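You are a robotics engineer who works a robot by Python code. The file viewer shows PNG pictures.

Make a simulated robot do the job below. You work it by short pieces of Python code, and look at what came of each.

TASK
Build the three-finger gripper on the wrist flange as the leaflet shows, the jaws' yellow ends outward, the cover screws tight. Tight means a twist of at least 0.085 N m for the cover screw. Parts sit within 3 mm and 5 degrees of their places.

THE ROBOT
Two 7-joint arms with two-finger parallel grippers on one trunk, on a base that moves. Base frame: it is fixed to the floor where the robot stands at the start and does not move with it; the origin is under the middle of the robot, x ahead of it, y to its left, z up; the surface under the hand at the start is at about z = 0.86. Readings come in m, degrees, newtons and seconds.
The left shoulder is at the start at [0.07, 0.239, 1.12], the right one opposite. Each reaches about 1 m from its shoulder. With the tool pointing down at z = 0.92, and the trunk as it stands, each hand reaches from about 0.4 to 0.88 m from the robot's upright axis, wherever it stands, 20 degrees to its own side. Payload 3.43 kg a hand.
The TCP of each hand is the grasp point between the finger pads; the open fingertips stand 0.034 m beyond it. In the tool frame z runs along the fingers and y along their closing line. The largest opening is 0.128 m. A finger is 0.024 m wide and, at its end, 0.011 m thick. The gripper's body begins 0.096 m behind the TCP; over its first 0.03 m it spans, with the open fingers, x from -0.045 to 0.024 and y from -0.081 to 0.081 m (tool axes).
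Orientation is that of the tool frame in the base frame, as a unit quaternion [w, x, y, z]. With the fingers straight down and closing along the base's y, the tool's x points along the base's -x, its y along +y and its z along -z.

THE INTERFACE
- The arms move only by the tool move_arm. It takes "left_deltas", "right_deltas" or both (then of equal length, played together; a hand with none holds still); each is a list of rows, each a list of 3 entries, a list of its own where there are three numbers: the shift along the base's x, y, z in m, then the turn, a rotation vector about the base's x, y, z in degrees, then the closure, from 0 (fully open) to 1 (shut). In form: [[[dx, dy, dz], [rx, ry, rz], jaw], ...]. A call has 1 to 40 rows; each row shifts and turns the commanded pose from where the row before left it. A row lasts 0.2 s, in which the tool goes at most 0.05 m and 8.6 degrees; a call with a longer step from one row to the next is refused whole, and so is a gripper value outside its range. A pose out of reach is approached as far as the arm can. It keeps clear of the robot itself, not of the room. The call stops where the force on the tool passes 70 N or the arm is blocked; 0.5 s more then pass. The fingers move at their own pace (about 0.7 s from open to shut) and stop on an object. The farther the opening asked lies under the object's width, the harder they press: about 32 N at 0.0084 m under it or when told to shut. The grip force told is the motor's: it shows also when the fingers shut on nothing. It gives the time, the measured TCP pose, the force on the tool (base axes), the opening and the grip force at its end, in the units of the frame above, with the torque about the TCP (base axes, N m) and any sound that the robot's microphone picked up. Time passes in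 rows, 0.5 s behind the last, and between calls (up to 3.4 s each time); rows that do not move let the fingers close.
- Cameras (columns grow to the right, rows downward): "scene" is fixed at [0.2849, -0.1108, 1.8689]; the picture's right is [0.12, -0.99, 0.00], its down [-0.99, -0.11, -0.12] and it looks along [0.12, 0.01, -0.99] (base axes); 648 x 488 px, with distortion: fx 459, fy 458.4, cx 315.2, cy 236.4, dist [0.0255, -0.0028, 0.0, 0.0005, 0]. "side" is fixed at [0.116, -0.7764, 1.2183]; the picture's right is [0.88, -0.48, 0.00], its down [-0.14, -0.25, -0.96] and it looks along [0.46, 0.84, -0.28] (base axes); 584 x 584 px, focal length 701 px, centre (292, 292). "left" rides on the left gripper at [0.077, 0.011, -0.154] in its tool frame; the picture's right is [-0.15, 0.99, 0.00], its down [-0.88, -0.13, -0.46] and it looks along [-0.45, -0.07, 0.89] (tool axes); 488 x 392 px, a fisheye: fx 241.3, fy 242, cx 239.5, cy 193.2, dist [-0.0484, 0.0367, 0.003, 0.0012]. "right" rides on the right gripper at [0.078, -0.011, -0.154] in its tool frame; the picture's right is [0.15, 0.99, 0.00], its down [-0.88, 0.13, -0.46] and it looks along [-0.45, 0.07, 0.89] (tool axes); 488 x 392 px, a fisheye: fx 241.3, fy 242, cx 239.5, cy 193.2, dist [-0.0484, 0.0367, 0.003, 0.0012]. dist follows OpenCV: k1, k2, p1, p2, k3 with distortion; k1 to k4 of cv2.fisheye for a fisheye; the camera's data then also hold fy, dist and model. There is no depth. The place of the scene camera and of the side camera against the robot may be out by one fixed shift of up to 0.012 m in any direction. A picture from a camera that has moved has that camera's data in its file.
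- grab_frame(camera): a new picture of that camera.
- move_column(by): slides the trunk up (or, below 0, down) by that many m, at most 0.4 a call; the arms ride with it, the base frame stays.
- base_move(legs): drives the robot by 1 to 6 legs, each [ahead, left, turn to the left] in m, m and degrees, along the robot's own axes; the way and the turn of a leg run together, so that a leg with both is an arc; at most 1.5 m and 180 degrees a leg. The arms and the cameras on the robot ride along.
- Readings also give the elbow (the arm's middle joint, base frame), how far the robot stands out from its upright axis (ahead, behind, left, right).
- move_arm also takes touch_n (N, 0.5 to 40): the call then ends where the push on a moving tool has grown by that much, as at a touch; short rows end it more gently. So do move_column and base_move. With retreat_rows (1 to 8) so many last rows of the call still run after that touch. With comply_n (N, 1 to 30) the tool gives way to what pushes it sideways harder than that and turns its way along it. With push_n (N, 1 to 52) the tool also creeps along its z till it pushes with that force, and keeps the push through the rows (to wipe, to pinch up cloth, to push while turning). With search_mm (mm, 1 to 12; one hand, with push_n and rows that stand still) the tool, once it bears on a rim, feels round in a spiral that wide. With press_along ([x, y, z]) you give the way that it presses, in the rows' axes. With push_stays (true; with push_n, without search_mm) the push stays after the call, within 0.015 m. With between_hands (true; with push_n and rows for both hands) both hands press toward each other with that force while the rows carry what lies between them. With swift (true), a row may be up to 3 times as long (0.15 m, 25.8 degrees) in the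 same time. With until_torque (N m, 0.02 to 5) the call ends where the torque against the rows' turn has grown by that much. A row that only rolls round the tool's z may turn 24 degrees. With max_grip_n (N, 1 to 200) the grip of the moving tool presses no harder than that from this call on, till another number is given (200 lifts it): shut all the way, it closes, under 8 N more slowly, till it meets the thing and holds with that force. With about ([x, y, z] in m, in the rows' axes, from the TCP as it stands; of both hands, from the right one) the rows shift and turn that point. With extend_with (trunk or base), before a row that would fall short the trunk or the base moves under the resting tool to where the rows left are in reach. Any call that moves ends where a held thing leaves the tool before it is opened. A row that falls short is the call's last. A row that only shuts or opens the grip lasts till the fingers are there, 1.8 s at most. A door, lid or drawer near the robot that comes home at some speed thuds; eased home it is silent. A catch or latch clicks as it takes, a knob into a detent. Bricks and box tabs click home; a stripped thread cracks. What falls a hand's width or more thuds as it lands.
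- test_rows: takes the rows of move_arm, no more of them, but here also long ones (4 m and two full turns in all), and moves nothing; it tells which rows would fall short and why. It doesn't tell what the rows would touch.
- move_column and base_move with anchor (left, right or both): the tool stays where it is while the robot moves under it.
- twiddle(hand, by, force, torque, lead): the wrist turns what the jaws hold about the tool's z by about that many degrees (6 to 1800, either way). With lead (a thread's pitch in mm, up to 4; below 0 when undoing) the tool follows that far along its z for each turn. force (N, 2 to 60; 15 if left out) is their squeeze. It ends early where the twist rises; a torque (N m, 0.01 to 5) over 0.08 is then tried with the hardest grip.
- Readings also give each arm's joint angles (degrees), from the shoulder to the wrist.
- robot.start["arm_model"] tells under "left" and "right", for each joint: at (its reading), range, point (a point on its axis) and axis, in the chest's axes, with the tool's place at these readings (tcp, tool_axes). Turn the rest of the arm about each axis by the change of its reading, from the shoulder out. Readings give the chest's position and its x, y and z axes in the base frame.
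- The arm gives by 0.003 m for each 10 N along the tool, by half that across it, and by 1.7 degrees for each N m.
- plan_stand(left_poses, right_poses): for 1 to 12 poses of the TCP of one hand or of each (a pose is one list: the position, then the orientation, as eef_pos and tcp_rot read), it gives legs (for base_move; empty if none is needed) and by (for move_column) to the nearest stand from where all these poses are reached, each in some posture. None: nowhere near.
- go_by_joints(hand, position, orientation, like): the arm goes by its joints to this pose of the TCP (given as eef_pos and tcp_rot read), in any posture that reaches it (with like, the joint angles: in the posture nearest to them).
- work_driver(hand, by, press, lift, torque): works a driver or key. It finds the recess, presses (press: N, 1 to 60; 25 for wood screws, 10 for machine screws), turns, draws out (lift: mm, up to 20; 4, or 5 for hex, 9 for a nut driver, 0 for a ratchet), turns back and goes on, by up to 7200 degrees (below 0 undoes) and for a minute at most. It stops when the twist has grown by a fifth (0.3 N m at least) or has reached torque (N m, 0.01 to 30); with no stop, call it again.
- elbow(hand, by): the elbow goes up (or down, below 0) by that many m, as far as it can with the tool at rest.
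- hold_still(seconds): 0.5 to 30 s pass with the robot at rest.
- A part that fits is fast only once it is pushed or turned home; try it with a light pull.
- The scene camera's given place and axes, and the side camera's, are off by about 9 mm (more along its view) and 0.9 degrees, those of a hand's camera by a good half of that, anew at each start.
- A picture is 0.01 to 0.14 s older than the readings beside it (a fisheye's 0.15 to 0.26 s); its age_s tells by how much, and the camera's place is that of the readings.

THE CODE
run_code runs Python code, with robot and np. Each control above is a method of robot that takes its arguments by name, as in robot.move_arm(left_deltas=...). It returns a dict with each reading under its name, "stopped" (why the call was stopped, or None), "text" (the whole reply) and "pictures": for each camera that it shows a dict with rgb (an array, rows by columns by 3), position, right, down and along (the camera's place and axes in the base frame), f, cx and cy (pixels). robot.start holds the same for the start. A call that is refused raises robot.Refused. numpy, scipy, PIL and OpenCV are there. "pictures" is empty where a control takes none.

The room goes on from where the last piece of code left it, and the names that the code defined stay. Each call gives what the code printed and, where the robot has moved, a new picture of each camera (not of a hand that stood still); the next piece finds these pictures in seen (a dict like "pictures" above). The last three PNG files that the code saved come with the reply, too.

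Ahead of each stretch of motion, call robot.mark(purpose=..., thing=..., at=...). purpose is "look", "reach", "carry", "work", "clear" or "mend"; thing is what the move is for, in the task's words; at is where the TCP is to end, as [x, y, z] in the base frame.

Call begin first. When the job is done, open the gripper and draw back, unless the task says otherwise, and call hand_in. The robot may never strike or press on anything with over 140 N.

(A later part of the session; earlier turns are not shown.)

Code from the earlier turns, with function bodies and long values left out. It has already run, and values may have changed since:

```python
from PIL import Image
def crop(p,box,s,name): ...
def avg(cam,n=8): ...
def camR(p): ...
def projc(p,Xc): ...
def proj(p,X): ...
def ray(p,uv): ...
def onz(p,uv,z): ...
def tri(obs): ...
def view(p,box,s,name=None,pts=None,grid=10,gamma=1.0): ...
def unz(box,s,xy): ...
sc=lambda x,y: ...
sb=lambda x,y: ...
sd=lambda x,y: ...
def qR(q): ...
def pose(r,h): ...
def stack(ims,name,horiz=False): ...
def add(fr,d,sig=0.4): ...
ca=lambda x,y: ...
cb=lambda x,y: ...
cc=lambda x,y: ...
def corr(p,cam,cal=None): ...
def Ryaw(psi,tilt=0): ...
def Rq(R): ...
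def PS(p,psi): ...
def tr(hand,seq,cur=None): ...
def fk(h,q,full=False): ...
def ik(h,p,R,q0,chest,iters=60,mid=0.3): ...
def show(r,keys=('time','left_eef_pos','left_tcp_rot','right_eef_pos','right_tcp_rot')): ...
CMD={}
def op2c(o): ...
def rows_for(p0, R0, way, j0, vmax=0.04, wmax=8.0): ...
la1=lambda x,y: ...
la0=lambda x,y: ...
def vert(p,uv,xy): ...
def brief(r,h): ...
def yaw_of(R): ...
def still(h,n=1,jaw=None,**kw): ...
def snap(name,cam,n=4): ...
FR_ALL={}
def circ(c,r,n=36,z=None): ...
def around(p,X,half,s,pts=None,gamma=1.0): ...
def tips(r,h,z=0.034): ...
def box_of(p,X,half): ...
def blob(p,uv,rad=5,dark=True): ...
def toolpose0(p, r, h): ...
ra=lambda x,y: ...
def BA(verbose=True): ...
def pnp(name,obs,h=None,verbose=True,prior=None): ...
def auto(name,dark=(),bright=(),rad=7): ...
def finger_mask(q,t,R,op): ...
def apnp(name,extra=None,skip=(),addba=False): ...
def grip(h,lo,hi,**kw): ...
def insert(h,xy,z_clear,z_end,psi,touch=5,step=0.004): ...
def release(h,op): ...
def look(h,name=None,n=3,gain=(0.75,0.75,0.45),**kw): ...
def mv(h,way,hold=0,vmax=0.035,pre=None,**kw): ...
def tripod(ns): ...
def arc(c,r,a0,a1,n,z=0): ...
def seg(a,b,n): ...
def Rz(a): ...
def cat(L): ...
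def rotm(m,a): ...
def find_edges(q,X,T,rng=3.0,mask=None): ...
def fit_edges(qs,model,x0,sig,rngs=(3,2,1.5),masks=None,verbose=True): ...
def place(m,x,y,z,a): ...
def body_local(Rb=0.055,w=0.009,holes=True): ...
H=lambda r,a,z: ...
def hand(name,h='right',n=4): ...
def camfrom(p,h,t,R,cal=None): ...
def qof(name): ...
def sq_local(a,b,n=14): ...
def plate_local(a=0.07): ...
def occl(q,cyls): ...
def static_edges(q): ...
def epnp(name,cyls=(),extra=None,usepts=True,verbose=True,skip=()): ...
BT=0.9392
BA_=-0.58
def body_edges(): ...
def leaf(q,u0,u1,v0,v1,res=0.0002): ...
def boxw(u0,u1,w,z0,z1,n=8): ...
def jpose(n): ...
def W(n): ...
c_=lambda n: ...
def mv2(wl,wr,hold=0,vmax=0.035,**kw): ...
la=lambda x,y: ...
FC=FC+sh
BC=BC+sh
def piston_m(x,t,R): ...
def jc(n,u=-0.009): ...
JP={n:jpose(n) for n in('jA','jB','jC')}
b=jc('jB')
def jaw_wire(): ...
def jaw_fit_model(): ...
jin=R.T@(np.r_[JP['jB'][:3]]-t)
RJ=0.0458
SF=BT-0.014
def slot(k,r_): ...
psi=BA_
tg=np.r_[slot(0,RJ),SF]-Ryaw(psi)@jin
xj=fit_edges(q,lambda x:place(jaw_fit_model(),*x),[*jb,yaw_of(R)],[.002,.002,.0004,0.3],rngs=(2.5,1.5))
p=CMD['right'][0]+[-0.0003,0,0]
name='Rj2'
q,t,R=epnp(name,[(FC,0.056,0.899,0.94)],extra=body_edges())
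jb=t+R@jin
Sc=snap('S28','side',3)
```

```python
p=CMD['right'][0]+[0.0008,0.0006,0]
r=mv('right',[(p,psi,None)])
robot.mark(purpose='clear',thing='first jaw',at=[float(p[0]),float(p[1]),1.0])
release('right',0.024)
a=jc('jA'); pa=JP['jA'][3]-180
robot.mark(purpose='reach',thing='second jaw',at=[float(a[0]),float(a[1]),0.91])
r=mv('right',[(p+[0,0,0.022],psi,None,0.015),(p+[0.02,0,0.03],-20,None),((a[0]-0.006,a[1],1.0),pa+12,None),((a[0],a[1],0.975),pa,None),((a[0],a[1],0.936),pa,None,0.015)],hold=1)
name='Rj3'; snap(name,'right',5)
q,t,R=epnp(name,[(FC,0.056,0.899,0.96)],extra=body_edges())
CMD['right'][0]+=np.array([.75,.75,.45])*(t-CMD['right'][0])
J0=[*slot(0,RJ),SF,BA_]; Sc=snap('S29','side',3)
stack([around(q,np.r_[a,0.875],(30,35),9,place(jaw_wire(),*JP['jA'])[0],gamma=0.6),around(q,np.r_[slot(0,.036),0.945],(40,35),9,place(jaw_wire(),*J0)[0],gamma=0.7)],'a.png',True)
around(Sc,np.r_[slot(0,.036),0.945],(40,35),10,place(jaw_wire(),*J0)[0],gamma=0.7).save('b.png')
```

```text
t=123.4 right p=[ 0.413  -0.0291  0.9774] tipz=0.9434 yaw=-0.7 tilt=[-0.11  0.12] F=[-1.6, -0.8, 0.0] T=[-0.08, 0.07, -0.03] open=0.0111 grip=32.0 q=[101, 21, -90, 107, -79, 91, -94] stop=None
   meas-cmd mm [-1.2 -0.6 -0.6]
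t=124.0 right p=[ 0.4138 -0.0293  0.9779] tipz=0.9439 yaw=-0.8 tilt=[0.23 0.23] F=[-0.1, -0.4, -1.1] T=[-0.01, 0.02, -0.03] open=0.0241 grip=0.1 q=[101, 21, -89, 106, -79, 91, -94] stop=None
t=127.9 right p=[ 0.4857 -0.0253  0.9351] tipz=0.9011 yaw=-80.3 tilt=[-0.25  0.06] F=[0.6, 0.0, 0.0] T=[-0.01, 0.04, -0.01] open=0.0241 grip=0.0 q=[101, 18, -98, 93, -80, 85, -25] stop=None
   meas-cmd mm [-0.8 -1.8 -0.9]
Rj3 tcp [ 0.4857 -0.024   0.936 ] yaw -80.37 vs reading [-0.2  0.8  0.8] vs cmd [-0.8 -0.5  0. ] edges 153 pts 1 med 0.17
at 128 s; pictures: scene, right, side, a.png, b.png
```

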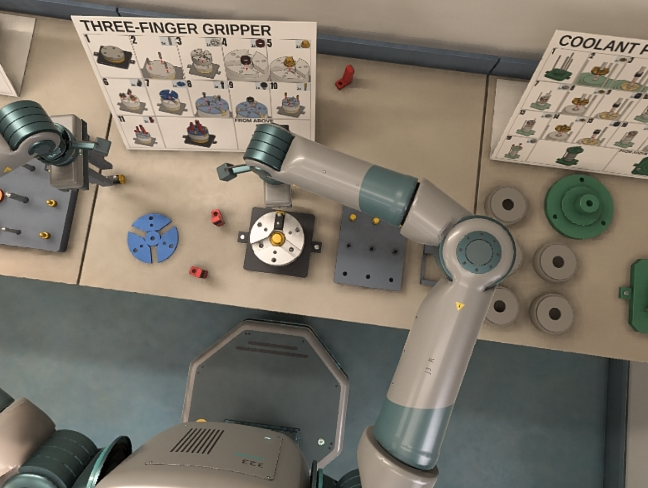

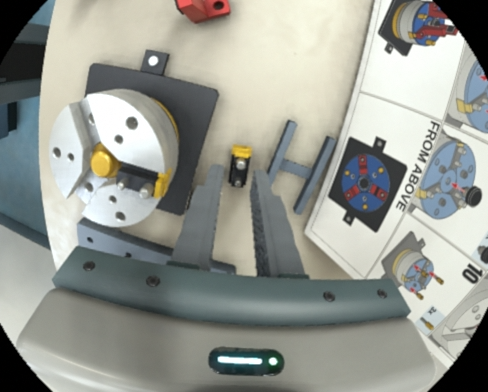

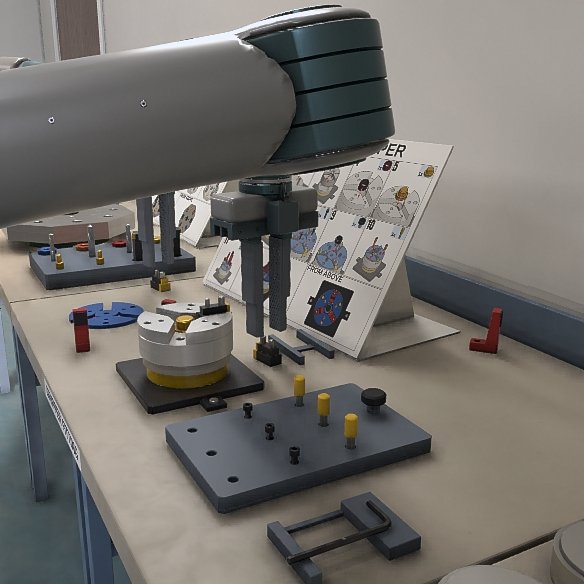

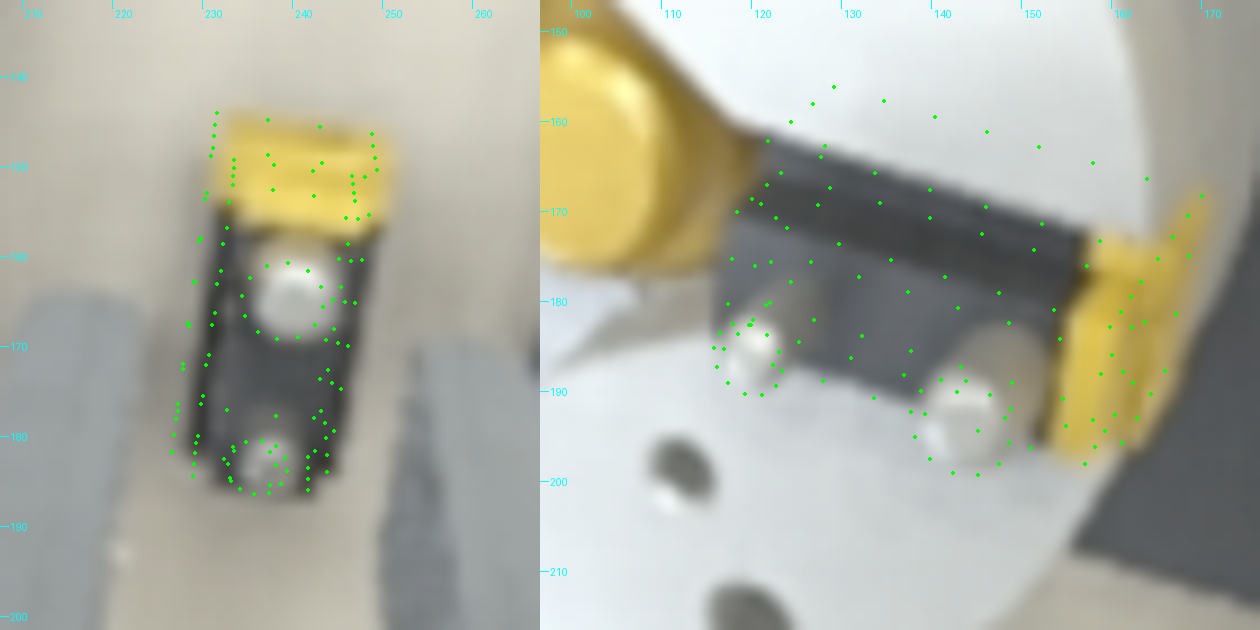

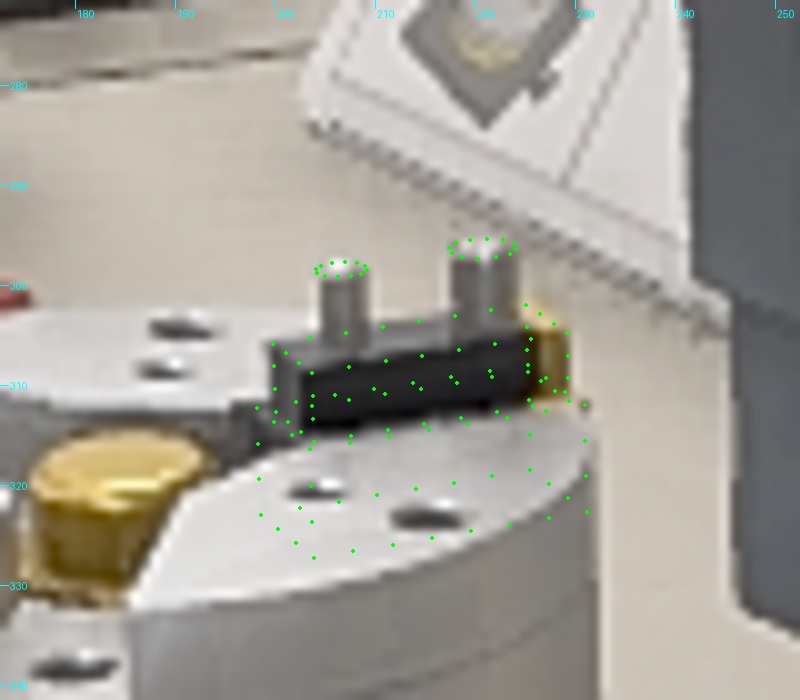

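```python
Image.fromarray(np.hstack([leaf(q,0.28,0.385,0.003,0.095,0.00012)[:760], leaf(q,0.245,0.335,0.088,0.18,0.00012)[:760]])).save('b.png')
JP['jA'][0]+=0.0008; JP['jA'][1]+=0.0001; a=jc('jA')
r=mv('right',[((a[0],a[1],0.9095),pa,None,0.006)],touch_n=4)
name='Rj4'; snap(name,'right',4)
q,t,R=epnp(name,[(FC,0.056,0.899,0.96)],extra=body_edges()); print(R.T@(np.r_[a,0.882]-t))
around(q,np.r_[a,0.875],(30,35),9,place(jaw_wire(),*JP['jA'])[0],gamma=0.6).save('a.png')
```

```text
t=129.4 right p=[ 0.4876 -0.0233  0.9087] tipz=0.8747 yaw=-80.3 tilt=[-0.24 -0.1 ] F=[0.1, -0.5, 0.3] T=[0.04, 0.0, 0.0] open=0.0241 grip=0.0 q=[99, 17, -99, 93, -82, 83, -25] stop=None
   meas-cmd mm [ 0.3  0.1 -0.8]
Rj4 tcp [ 0.4885 -0.0222  0.9105] yaw -80.32 vs reading [1.  0.3 1.4] vs cmd [1.2 1.2 1. ] edges 132 pts 1 med 0.19
[-0.0009 -0.0014  0.0285]
at 129 s; pictures: scene, right, side, b.png, a.png
```

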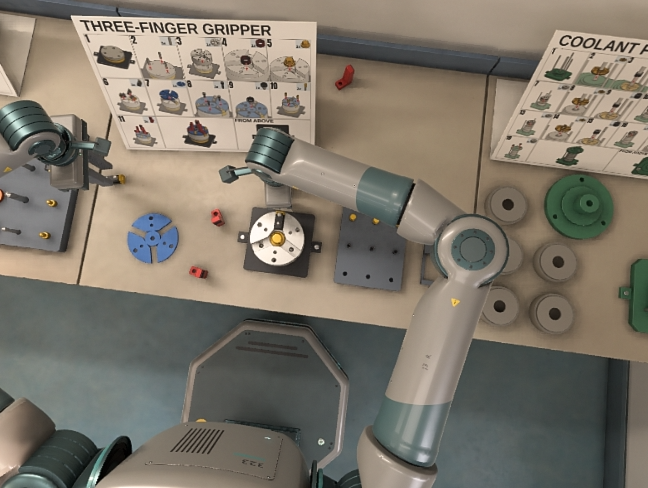

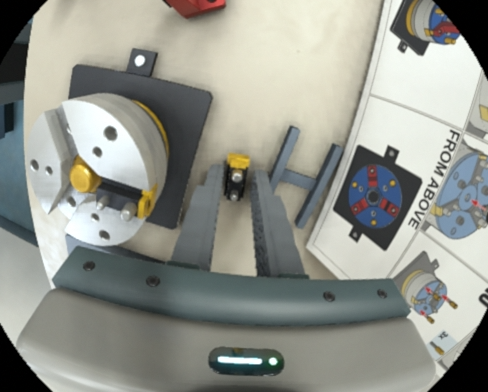

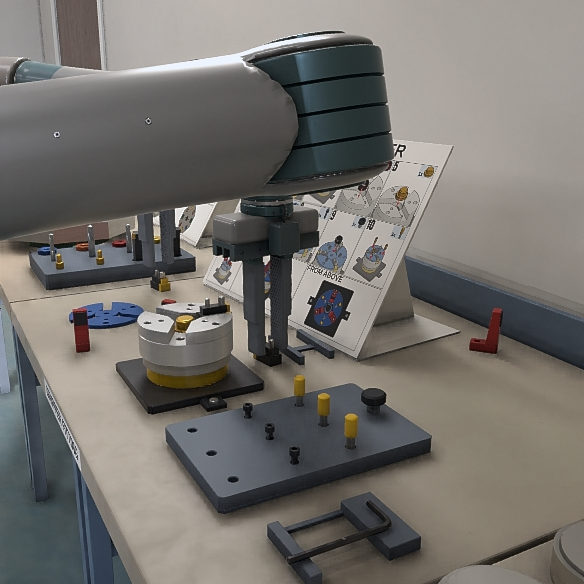

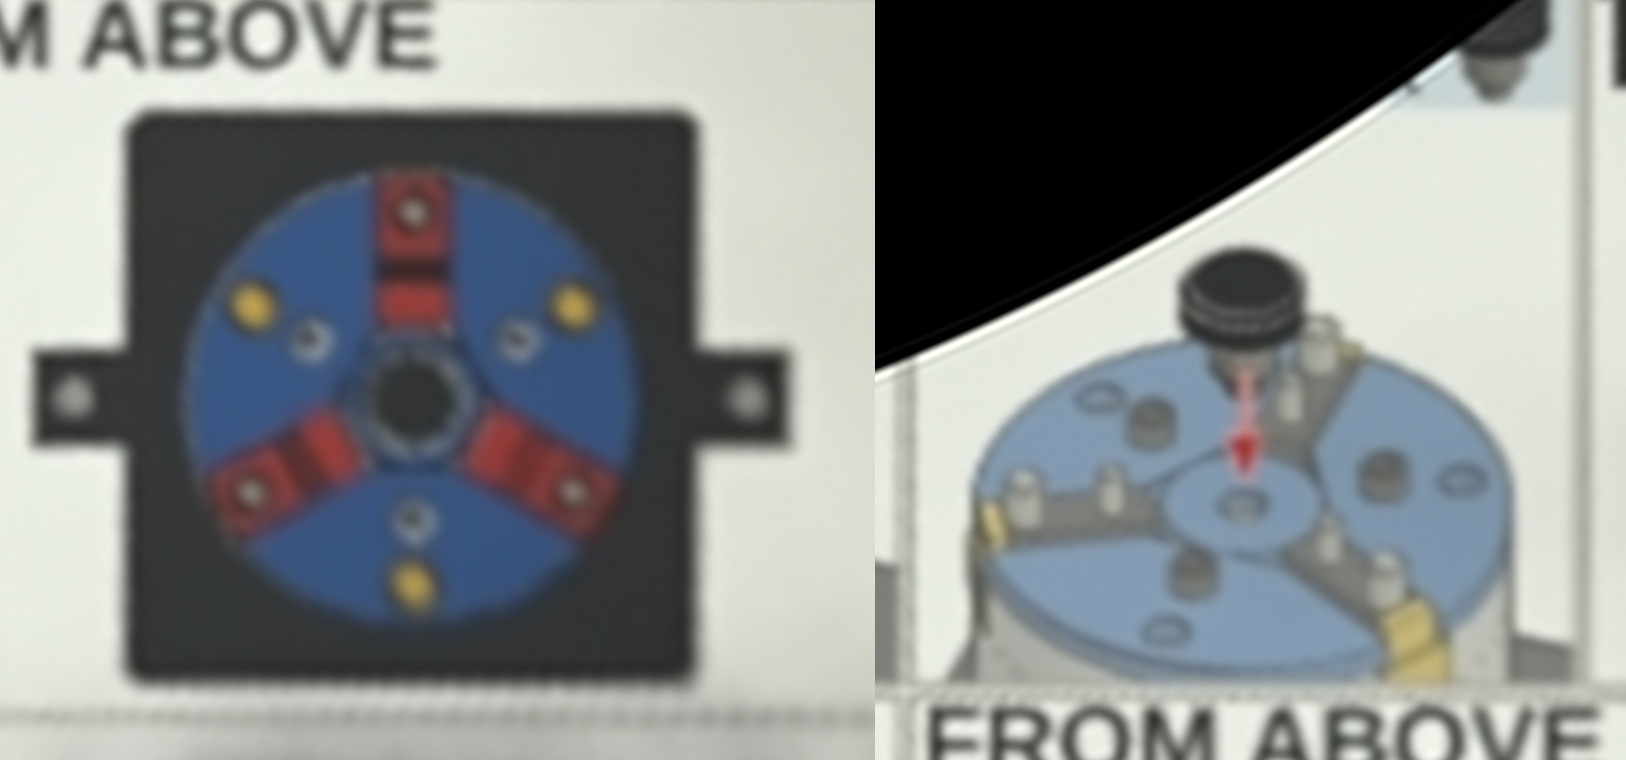

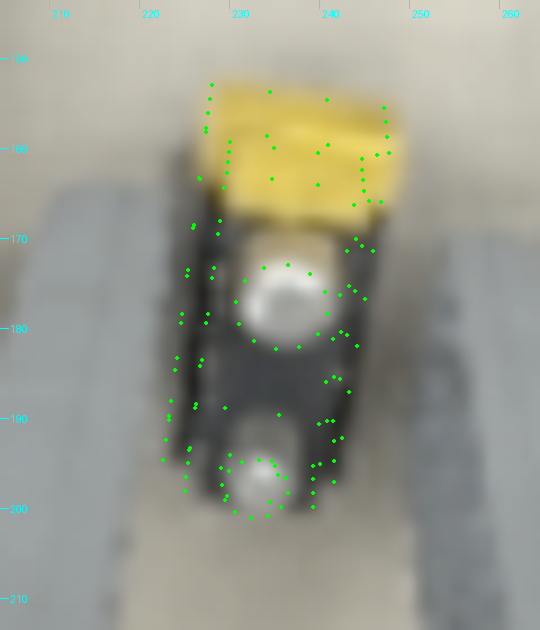

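```python
RJ=0.045
r=grip('right',0.009,0.0145)
def jaw_inhand(name,h,sgn,z0):
    # sgn=+1: thick pin on the camera side
    snap(name,h,5); c,p_,r_=FR_ALL[name]; q=camfrom(p_,h,np.zeros(3),np.diag([-1.,1,-1]))
    x=fit_edges(q,lambda x:place(jaw_fit_model(),*x),[-sgn*0.009,0,-z0,180 if sgn>0 else 0],[.002,.001,.0002,0.2],rngs=(3,1.5))
    around(q,x[:3]+[sgn*0.009,0,0.02],(30,35),9,place(jaw_wire(),*x)[0],gamma=0.6).save('b.png')
    return np.array([-x[0],x[1],-x[2]])
jin=jaw_inhand('Rj5','right',1,0.9097-0.860); print(jin)
psi=BA_+120-180; tg=np.r_[slot(1,RJ),SF]-Ryaw(psi)@jin; print(tg)
robot.mark(purpose='carry',thing='second jaw into the left slot of the gripper body',at=[float(a) for a in tg])
p=CMD['right'][0]
r=mv('right',[(p+[0,0,0.04],pa,None,0.02),(p+[-0.005,0.002,0.10],pa+3,None),((0.44,-0.008,1.026),pa+8,None),((tg[0]+0.015,tg[1],1.026),psi,None),((tg[0],tg[1],1.016),psi,None,0.02),((tg[0],tg[1],tg[2]+0.021),psi,None,0.01)],hold=1)
name='Rj6'; snap(name,'right',5)
q,t,R=epnp(name,[(FC,0.056,0.899,0.94)],extra=body_edges())
jb=t+R@jin; err=jb[:2]-slot(1,RJ); print('jaw - target',np.round(err*1e3,1),jb[2]-SF)
Sc=snap('S30','side',3)
stack([around(q,jb,(40,45),8,np.r_[place(jaw_wire(),*jb,yaw_of(R)+180)[0],body_edges()[0]],gamma=0.7),around(Sc,jb,(40,35),10,place(jaw_wire(),*jb,yaw_of(R)+180)[0],gamma=0.7)],'a.png',True)
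```

```text
t=130.0 right p=[ 0.4878 -0.0237  0.9087] tipz=0.8747 yaw=-80.3 tilt=[0.24 0.1 ] F=[-0.5, 0.1, 1.1] T=[0.03, 0.0, -0.01] open=0.0114 grip=31.7 q=[99, 18, -99, 93, -82, 83, -26] stop=None
fit [ -0.0081   0.0005  -0.0497 180.0502] n 19 med res px 0.16
[0.0081 0.0005 0.0497]
[0.3587 0.0031 0.9749]
t=132.9 right p=[0.3596 0.0023 0.9949] tipz=0.9609 yaw=-61.0 tilt=[-0.1   0.06] F=[-0.2, 0.7, -0.4] T=[-0.03, 0.03, 0.0] open=0.0114 grip=32.0 q=[107, 17, -92, 112, -74, 87, -25] stop=None
   meas-cmd mm [ 0.9 -0.8 -1. ]
Rj6 tcp [0.3595 0.003  0.9958] yaw -60.94 vs reading [0.3 0.1 0.3] vs cmd [ 0.8 -0.1 -0. ] edges 81 pts 5 med 0.21
jaw - target [ 0.9 -0.2] 0.02093299027444251
at 133 s; pictures: scene, right, side, b.png, a.png
```

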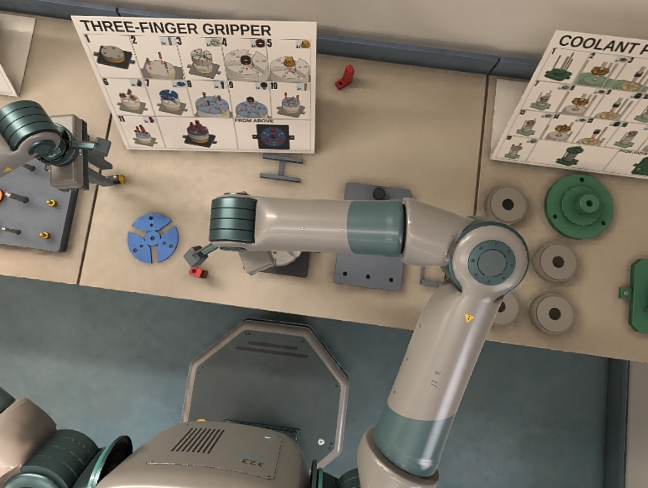

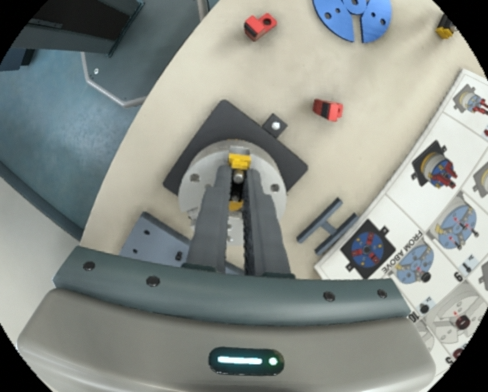

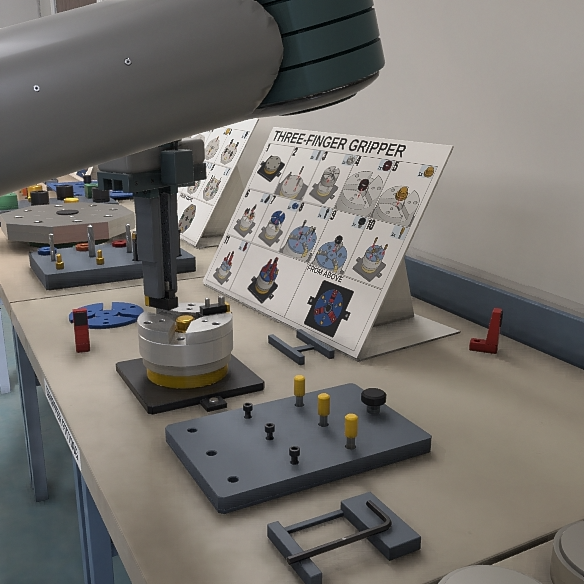

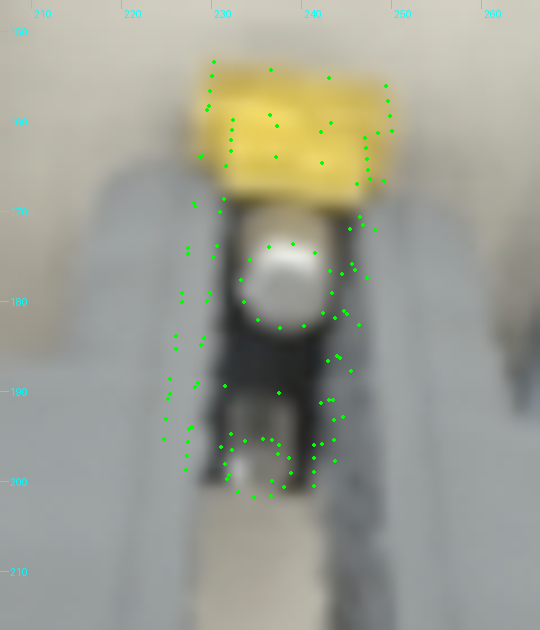

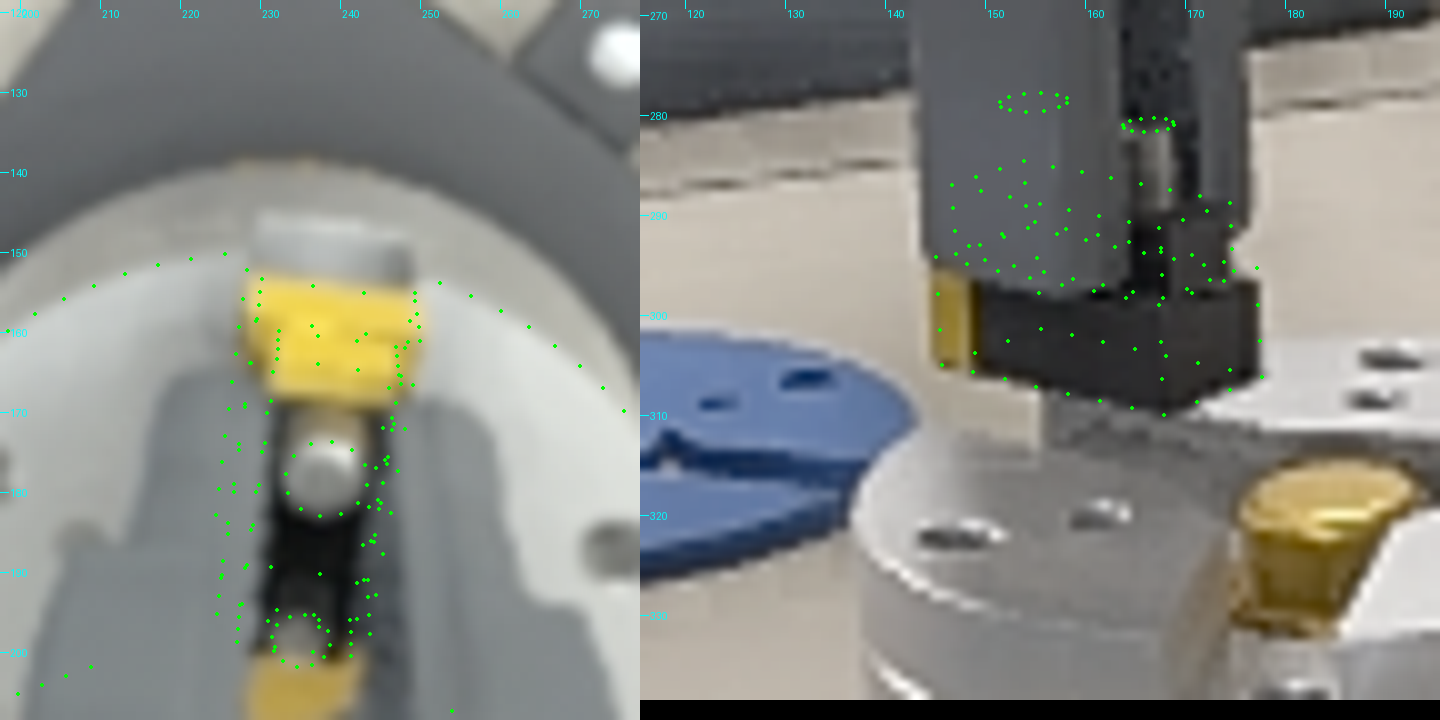

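```python
jin[1]=0.0002
p=CMD['right'][0]+[-0.0003,0.0002,0]
r=mv('right',[((p[0],p[1],tg[2]-0.004),psi,None,0.004)],touch_n=6)
name='Rj7'; snap(name,'right',5)
q,t,R=epnp(name,[(FC,0.056,0.899,0.94)],extra=body_edges())
jb=t+R@jin; err=jb[:2]-slot(1,RJ); print('jaw - target',np.round(err*1e3,1),'radial, lateral',np.round((Rz(-(BA_+120))[:2,:2]@err)*1e3,1),jb[2]-SF)
around(q,jb+[0,0,0.02],(40,45),8,np.r_[place(jaw_wire(),*jb,yaw_of(R)+180)[0],body_edges()[0]],gamma=0.7).save('a.png')
```

```text
t=134.3 right p=[0.362  0.0036 0.9897] tipz=0.9557 yaw=-61.0 tilt=[-0.04  0.16] F=[0.5, -0.6, 0.3] T=[0.03, -0.02, 0.0] open=0.0114 grip=31.8 q=[106, 17, -92, 112, -75, 86, -25] stop=stopped in row 5 (right hand): the force on the tool changed by as much as was asked; the commanded pose now lies on the row's line, as far along as the tool got
   stopped in row 5 (right hand): the force on the tool changed by as much as was asked; the commanded pose now lies on the row's line, as far along as the tool got
   meas-cmd mm [ 3.6  0.3 18.8]
Rj7 tcp [0.3602 0.0039 0.9889] yaw -60.99 vs reading [-1.  -0.2 -0.4] vs cmd [-1.8  0.3 -0.8] edges 77 pts 5 med 0.19
jaw - target [1.1 0.7] radial, lateral [ 0.  -1.3] 0.013981803400976656
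at 134 s; pictures: scene, right, side, a.png
```

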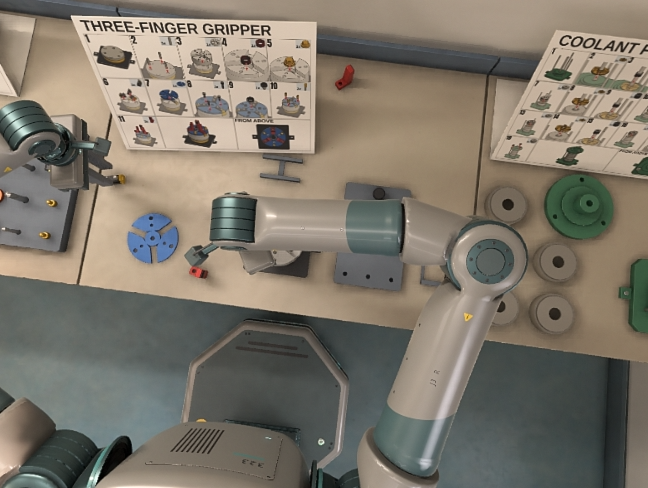

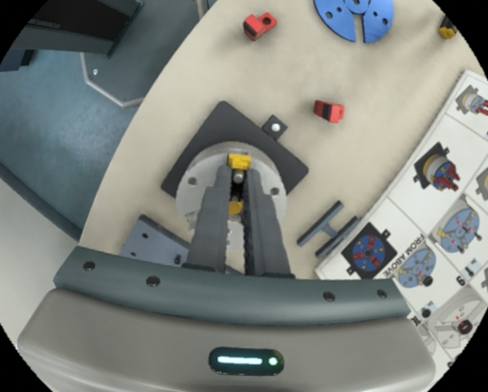

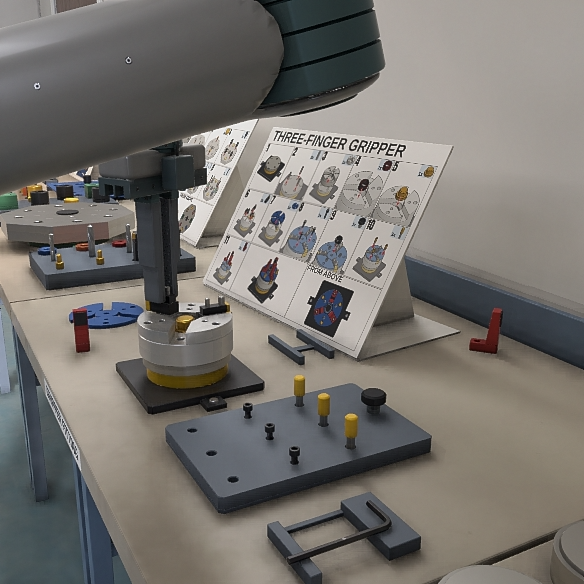

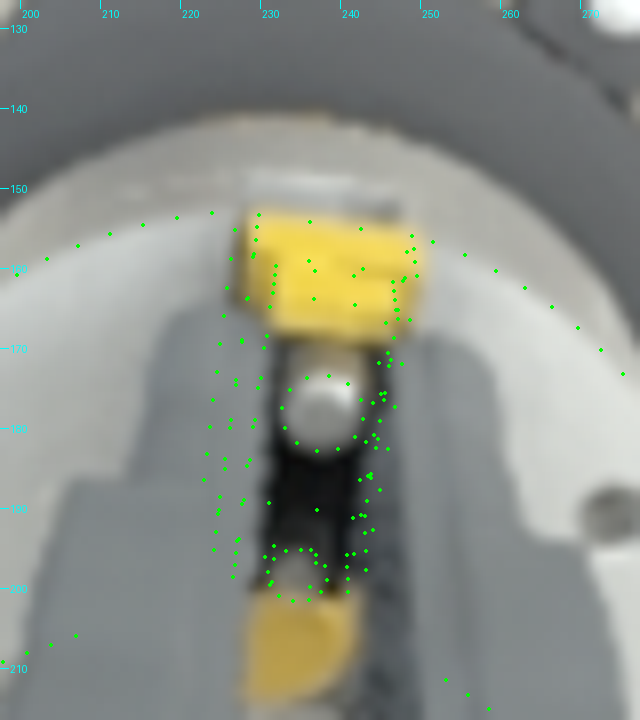

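```python
CMD['right']=[t.copy(),Ryaw(psi)]
p=CMD['right'][0]+[-0.0011,-0.0007,0.0004]
r=mv('right',[(p,psi,None),(p,psi,None),((p[0],p[1],tg[2]-0.004),psi,None,0.003)],touch_n=6)
name='Rj8'; snap(name,'right',5)
q,t,R=epnp(name,[(FC,0.056,0.899,0.94)],extra=body_edges())
jb=t+R@jin; err=jb[:2]-slot(1,RJ); print('jaw - target',np.round(err*1e3,1),'radial, lateral',np.round((Rz(-(BA_+120))[:2,:2]@err)*1e3,1),jb[2]-SF)
around(q,jb+[0,0,0.02],(40,45),8,np.r_[place(jaw_wire(),*jb,yaw_of(R)+180)[0],body_edges()[0]],gamma=0.7).save('a.png')
```

```text
t=136.9 right p=[0.3597 0.0026 0.976 ] tipz=0.9420 yaw=-61.0 tilt=[-0.04  0.16] F=[-0.1, 1.3, -0.3] T=[0.04, -0.03, 0.01] open=0.0114 grip=31.9 q=[105, 17, -93, 113, -76, 86, -24] stop=stopped in row 9 (right hand): the force on the tool changed by as much as was asked; the commanded pose now lies on the row's line, as far along as the tool got
   stopped in row 9 (right hand): the force on the tool changed by as much as was asked; the commanded pose now lies on the row's line, as far along as the tool got
   meas-cmd mm [ 0.6 -0.6  5.1]
Rj8 tcp [0.3587 0.0034 0.9754] yaw -60.98 vs reading [-0.7  0.2 -0.4] vs cmd [-0.4  0.2 -0.6] edges 73 pts 3 med 0.18
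jaw - target [-0.4  0.2] radial, lateral [0.3 0.2] 0.0005179010858564759
at 137 s; pictures: scene, right, side, a.png
```

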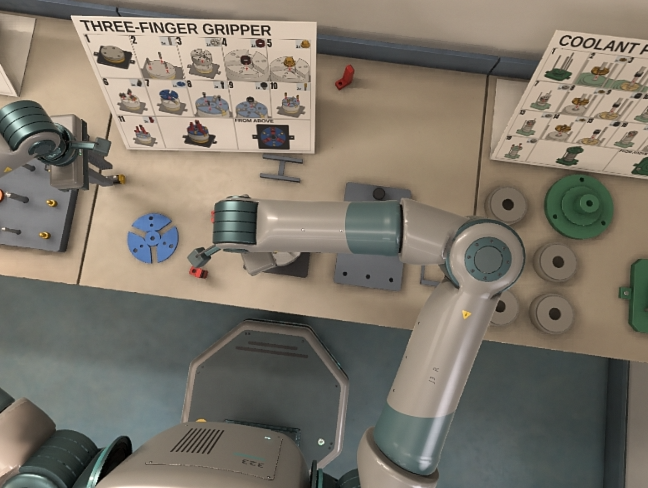

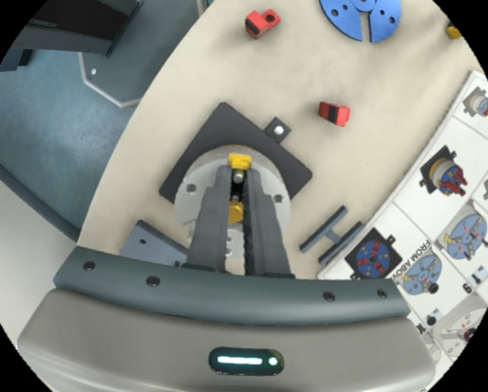

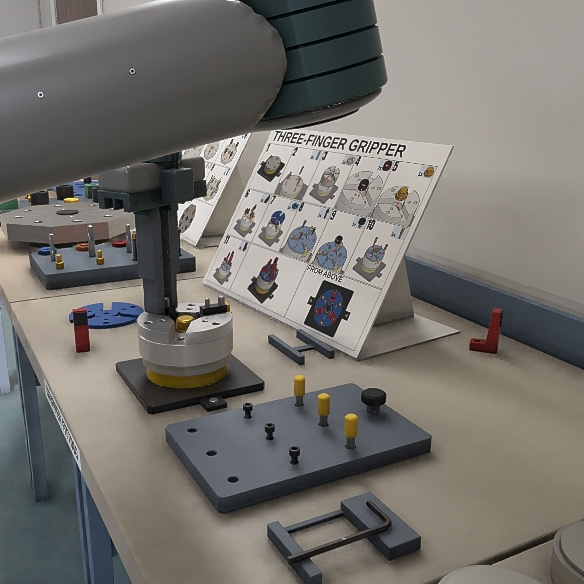

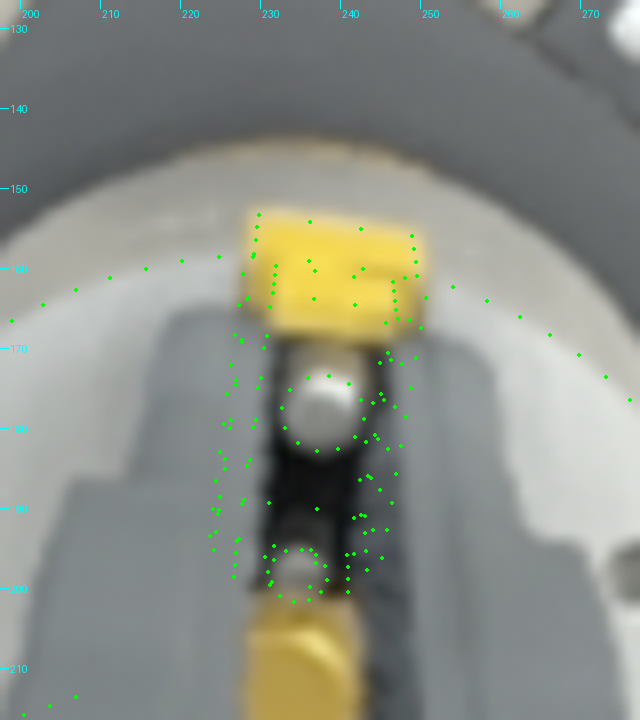

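```python
robot.mark(purpose='clear',thing='second jaw',at=[0.385,-0.30,1.11])
release('right',0.022)
p=CMD['right'][0]; JP['jC'][0]+=0.0003; c=jc('jC'); pc=JP['jC'][3]+180
robot.mark(purpose='reach',thing='third jaw (left hand; the right hand clears toward the screws)',at=[float(c[0]),float(c[1]),0.91])
r=mv2([((c[0],c[1],0.9105),pc,None,0.004)],[(p+[0,0,0.026],psi,None,0.015),((0.365,-0.05,1.05),-45,None),((0.385,-0.30,1.11),0,op2c(0.02))])
q,t,R=look('left',n=6); print(R.T@(np.r_[c,0.882]-t))
Sc=snap('S31','side',3)
JW=lambda k: place(jaw_wire(),*slot(k,RJ),SF,BA_+120*k)[0]
stack([around(q,np.r_[c,0.875],(30,35),9,place(jaw_wire(),*JP['jC'])[0],gamma=0.6),around(Sc,BC,(55,35),8,np.r_[JW(0),JW(1)])],'a.png',True)
```

```text
t=137.4 right p=[0.3599 0.0023 0.9762] tipz=0.9422 yaw=-60.6 tilt=[ 0.1  -0.06] F=[0.5, -0.1, 0.0] T=[-0.03, 0.0, -0.02] open=0.0222 grip=0.1 q=[105, 17, -93, 113, -76, 86, -24] stop=None
t=141.3 left p=[0.4697 0.3499 0.9111] tipz=0.8771 yaw=101.9 tilt=[0.07 0.09] F=[-0.1, 0.2, -0.2] T=[0.01, 0.03, -0.03] open=0.0246 grip=0.0 q=[106, 55, -108, 103, -83, 82, -31] stop=None
   meas-cmd mm [-0.8  0.8  0.6]
t=141.3 right p=[ 0.3866 -0.3018  1.1078] tipz=1.0738 yaw=-0.1 tilt=[0.   0.23] F=[0.0, 0.0, 0.6] T=[0.03, -0.02, 0.01] open=0.0211 grip=0.1 q=[114, 54, -86, 111, -68, 106, -119] stop=None
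   meas-cmd mm [ 1.6 -1.8 -2.2]
Lt141.3 true tcp [0.4707 0.3506 0.9095] yaw 101.83 vs cmd mm [ 0.1  1.6 -1. ] res {'cover': [0.2, 0.1], 'cv_far': [-0.1, 0.2], 'cv_R': [-0.2, 0.0], 'cv_L': [-0.7, 0.0], 'cs_far': [0.2, -0.2]}
[0.0015 0.0004 0.0275]
at 141 s; pictures: scene, right, left, side, a.png
```

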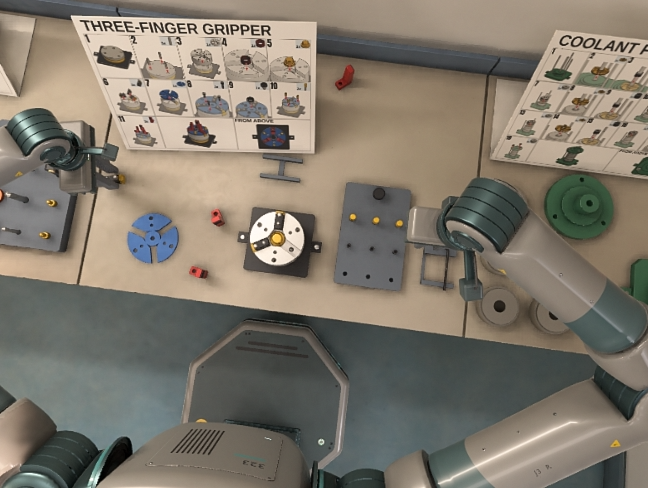

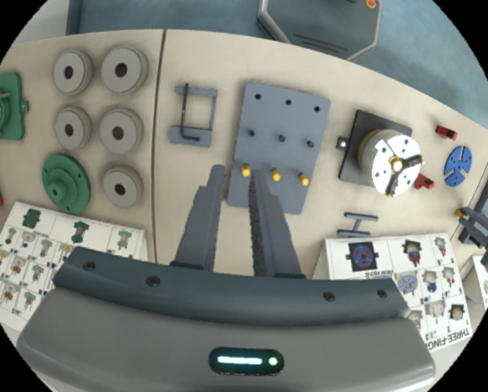

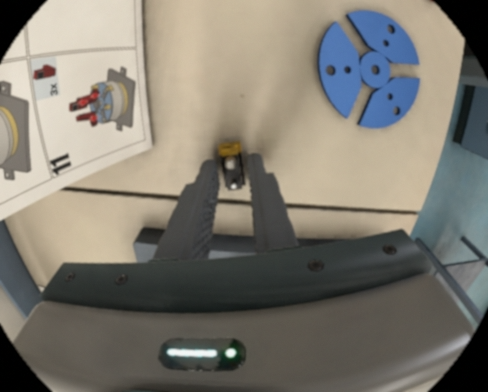

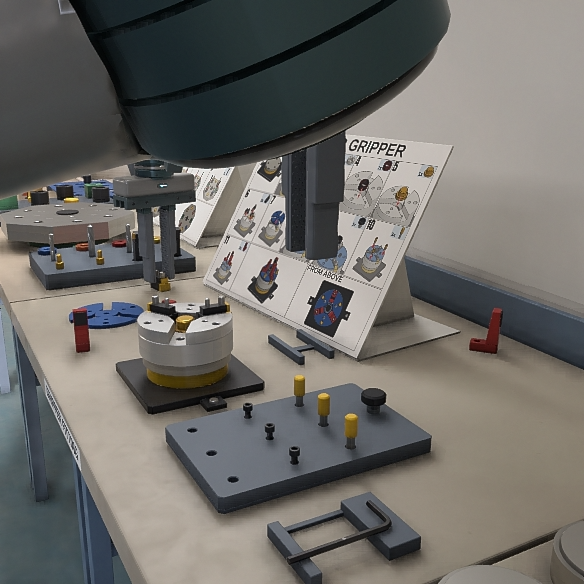

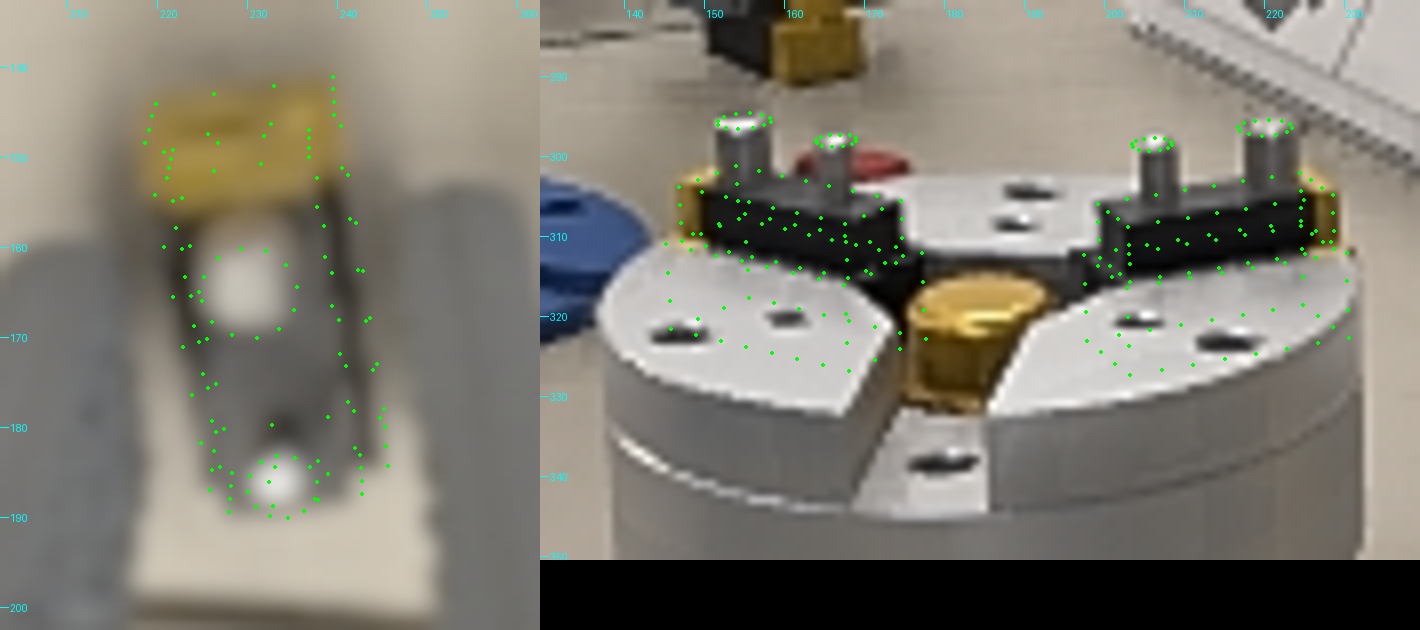

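```python
r=grip('left',0.009,0.0145)
jin=jaw_inhand('Lj5','left',1,0.9103-0.860); print(jin)
psi=BA_+240-180; tg=np.r_[slot(2,RJ),SF]-Ryaw(psi)@jin; print(tg)
robot.mark(purpose='carry',thing='third jaw into the right slot of the gripper body',at=[float(a) for a in tg])
p=CMD['left'][0]
r=mv('left',[(p+[0,0,0.03],pc,None,0.02),(p+[-0.012,-0.04,0.085],pc-4,None),((0.40,0.10,1.028),72,None,0.04),((tg[0]+0.005,tg[1]+0.025,1.028),psi,None),((tg[0],tg[1],1.018),psi,None,0.02),((tg[0],tg[1],tg[2]+0.018),psi,None,0.01)],hold=1)
name='Lj6'; snap(name,'left',6)
q,t,R=epnp(name,[(FC,0.056,0.899,0.94)],extra=body_edges())
jb=t+R@jin; err=jb[:2]-slot(2,RJ); print('jaw - target',np.round(err*1e3,1),'radial, lateral',np.round((Rz(-(BA_+240))[:2,:2]@err)*1e3,1),jb[2]-SF)
Sc=snap('S32','side',3)
stack([around(q,jb,(40,45),8,np.r_[place(jaw_wire(),*jb,yaw_of(R)+180)[0],body_edges()[0]],gamma=0.7),around(Sc,jb,(35,30),12,np.r_[place(jaw_wire(),*jb,yaw_of(R)+180)[0]],gamma=0.7)],'a.png',True)
```

```text
t=142.5 left p=[0.4696 0.3499 0.9111] tipz=0.8771 yaw=101.9 tilt=[-0.11  0.23] F=[-0.1, -0.2, 0.1] T=[-0.07, 0.0, -0.02] open=0.0113 grip=31.8 q=[106, 55, -108, 103, -82, 82, -31] stop=None
fit [ -0.0107   0.0004  -0.0503 180.0204] n 14 med res px 0.32
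[0.0107 0.0004 0.0503]
[ 0.3602 -0.0584  0.9755]
t=147.5 left p=[ 0.3608 -0.0596  0.9935] tipz=0.9595 yaw=59.2 tilt=[-0.06  0.1 ] F=[0.1, 0.2, -0.6] T=[-0.01, -0.01, -0.01] open=0.0113 grip=31.9 q=[111, 10, -96, 106, -71, 82, -26] stop=None
   meas-cmd mm [ 0.6 -1.2 -0. ]
Lj6 tcp [ 0.3614 -0.0599  0.9925] yaw 59.13 vs reading [ 0.5 -0.1 -0.6] vs cmd [ 1.2 -1.5 -1. ] edges 85 pts 3 med 0.17
jaw - target [ 1.2 -1.8] radial, lateral [0.9 1.9] 0.017033564765675524
at 147 s; pictures: scene, left, side, b.png, a.png
```

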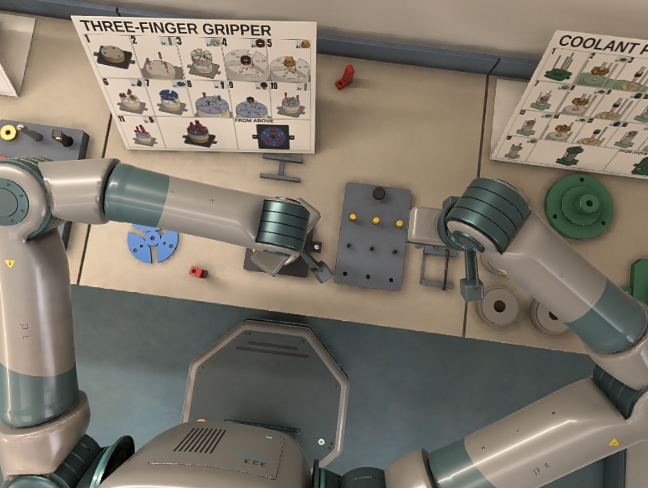

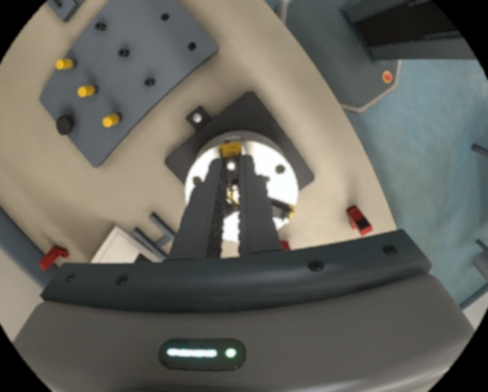

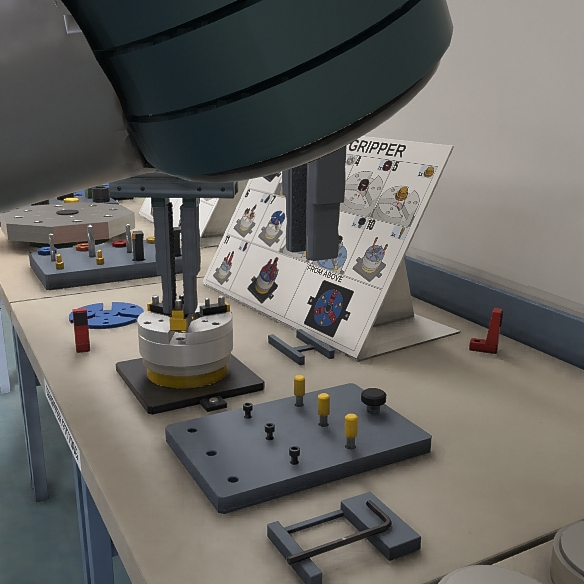

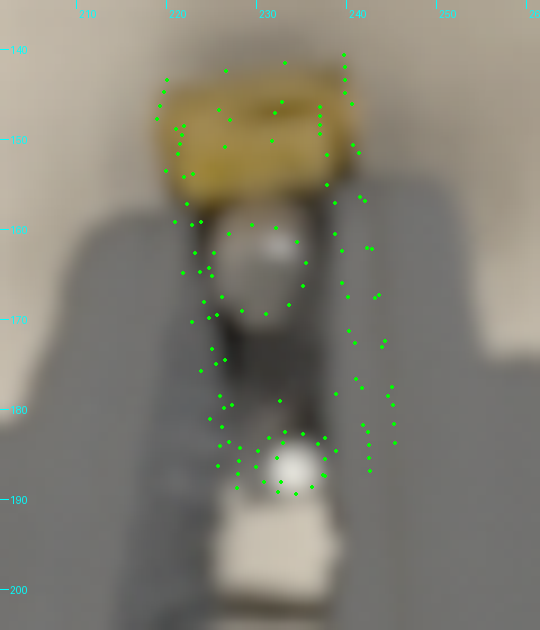

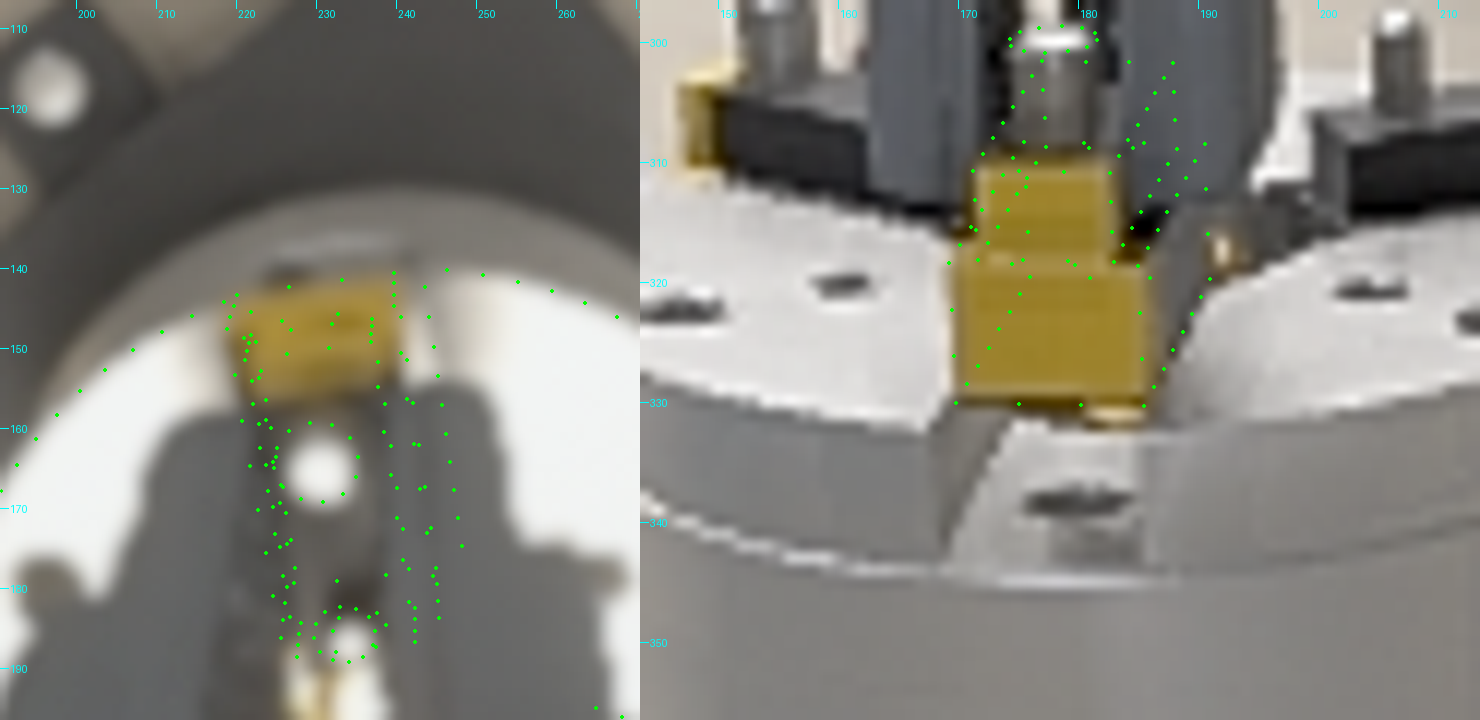

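```python
jin[0]=0.0101
p=CMD['left'][0]+[-0.0014,0.0009,0]
r=mv('left',[(p,psi,None),(p,psi,None),((p[0],p[1],tg[2]-0.004),psi,None,0.003)],touch_n=6)
name='Lj7'; snap(name,'left',6)
q,t,R=epnp(name,[(FC,0.056,0.899,0.94)],extra=body_edges())
jb=t+R@jin; err=jb[:2]-slot(2,RJ); print('jaw - target',np.round(err*1e3,1),'radial, lateral',np.round((Rz(-(BA_+240))[:2,:2]@err)*1e3,1),jb[2]-SF)
Sc=snap('S33','side',3)
stack([around(q,jb,(40,45),8,np.r_[place(jaw_wire(),*jb,yaw_of(R)+180)[0],body_edges()[0]],gamma=0.7),around(Sc,jb+[0,0,0.01],(35,30),12,JW(2),gamma=0.7)],'a.png',True)
```

```text
t=149.1 left p=[ 0.3596 -0.0592  0.9917] tipz=0.9577 yaw=59.2 tilt=[-0.06  0.1 ] F=[0.3, 0.2, -0.4] T=[-0.02, 0.02, 0.02] open=0.0113 grip=32.1 q=[110, 10, -96, 107, -72, 82, -26] stop=stopped in row 6 (left hand): the force on the tool changed by as much as was asked; the commanded pose now lies on the row's line, as far along as the tool got
   stopped in row 6 (left hand): the force on the tool changed by as much as was asked; the commanded pose now lies on the row's line, as far along as the tool got
   meas-cmd mm [ 0.8 -1.7 20.2]
Lj7 tcp [ 0.3596 -0.0576  0.9902] yaw 59.11 vs reading [ 0.4  1.4 -0.8] vs cmd [ 0.8 -0.1 -1.5] edges 84 pts 3 med 0.16
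jaw - target [-0.3  1. ] radial, lateral [-0.7 -0.8] 0.014738878517397747
at 149 s; pictures: scene, side, a.png
```

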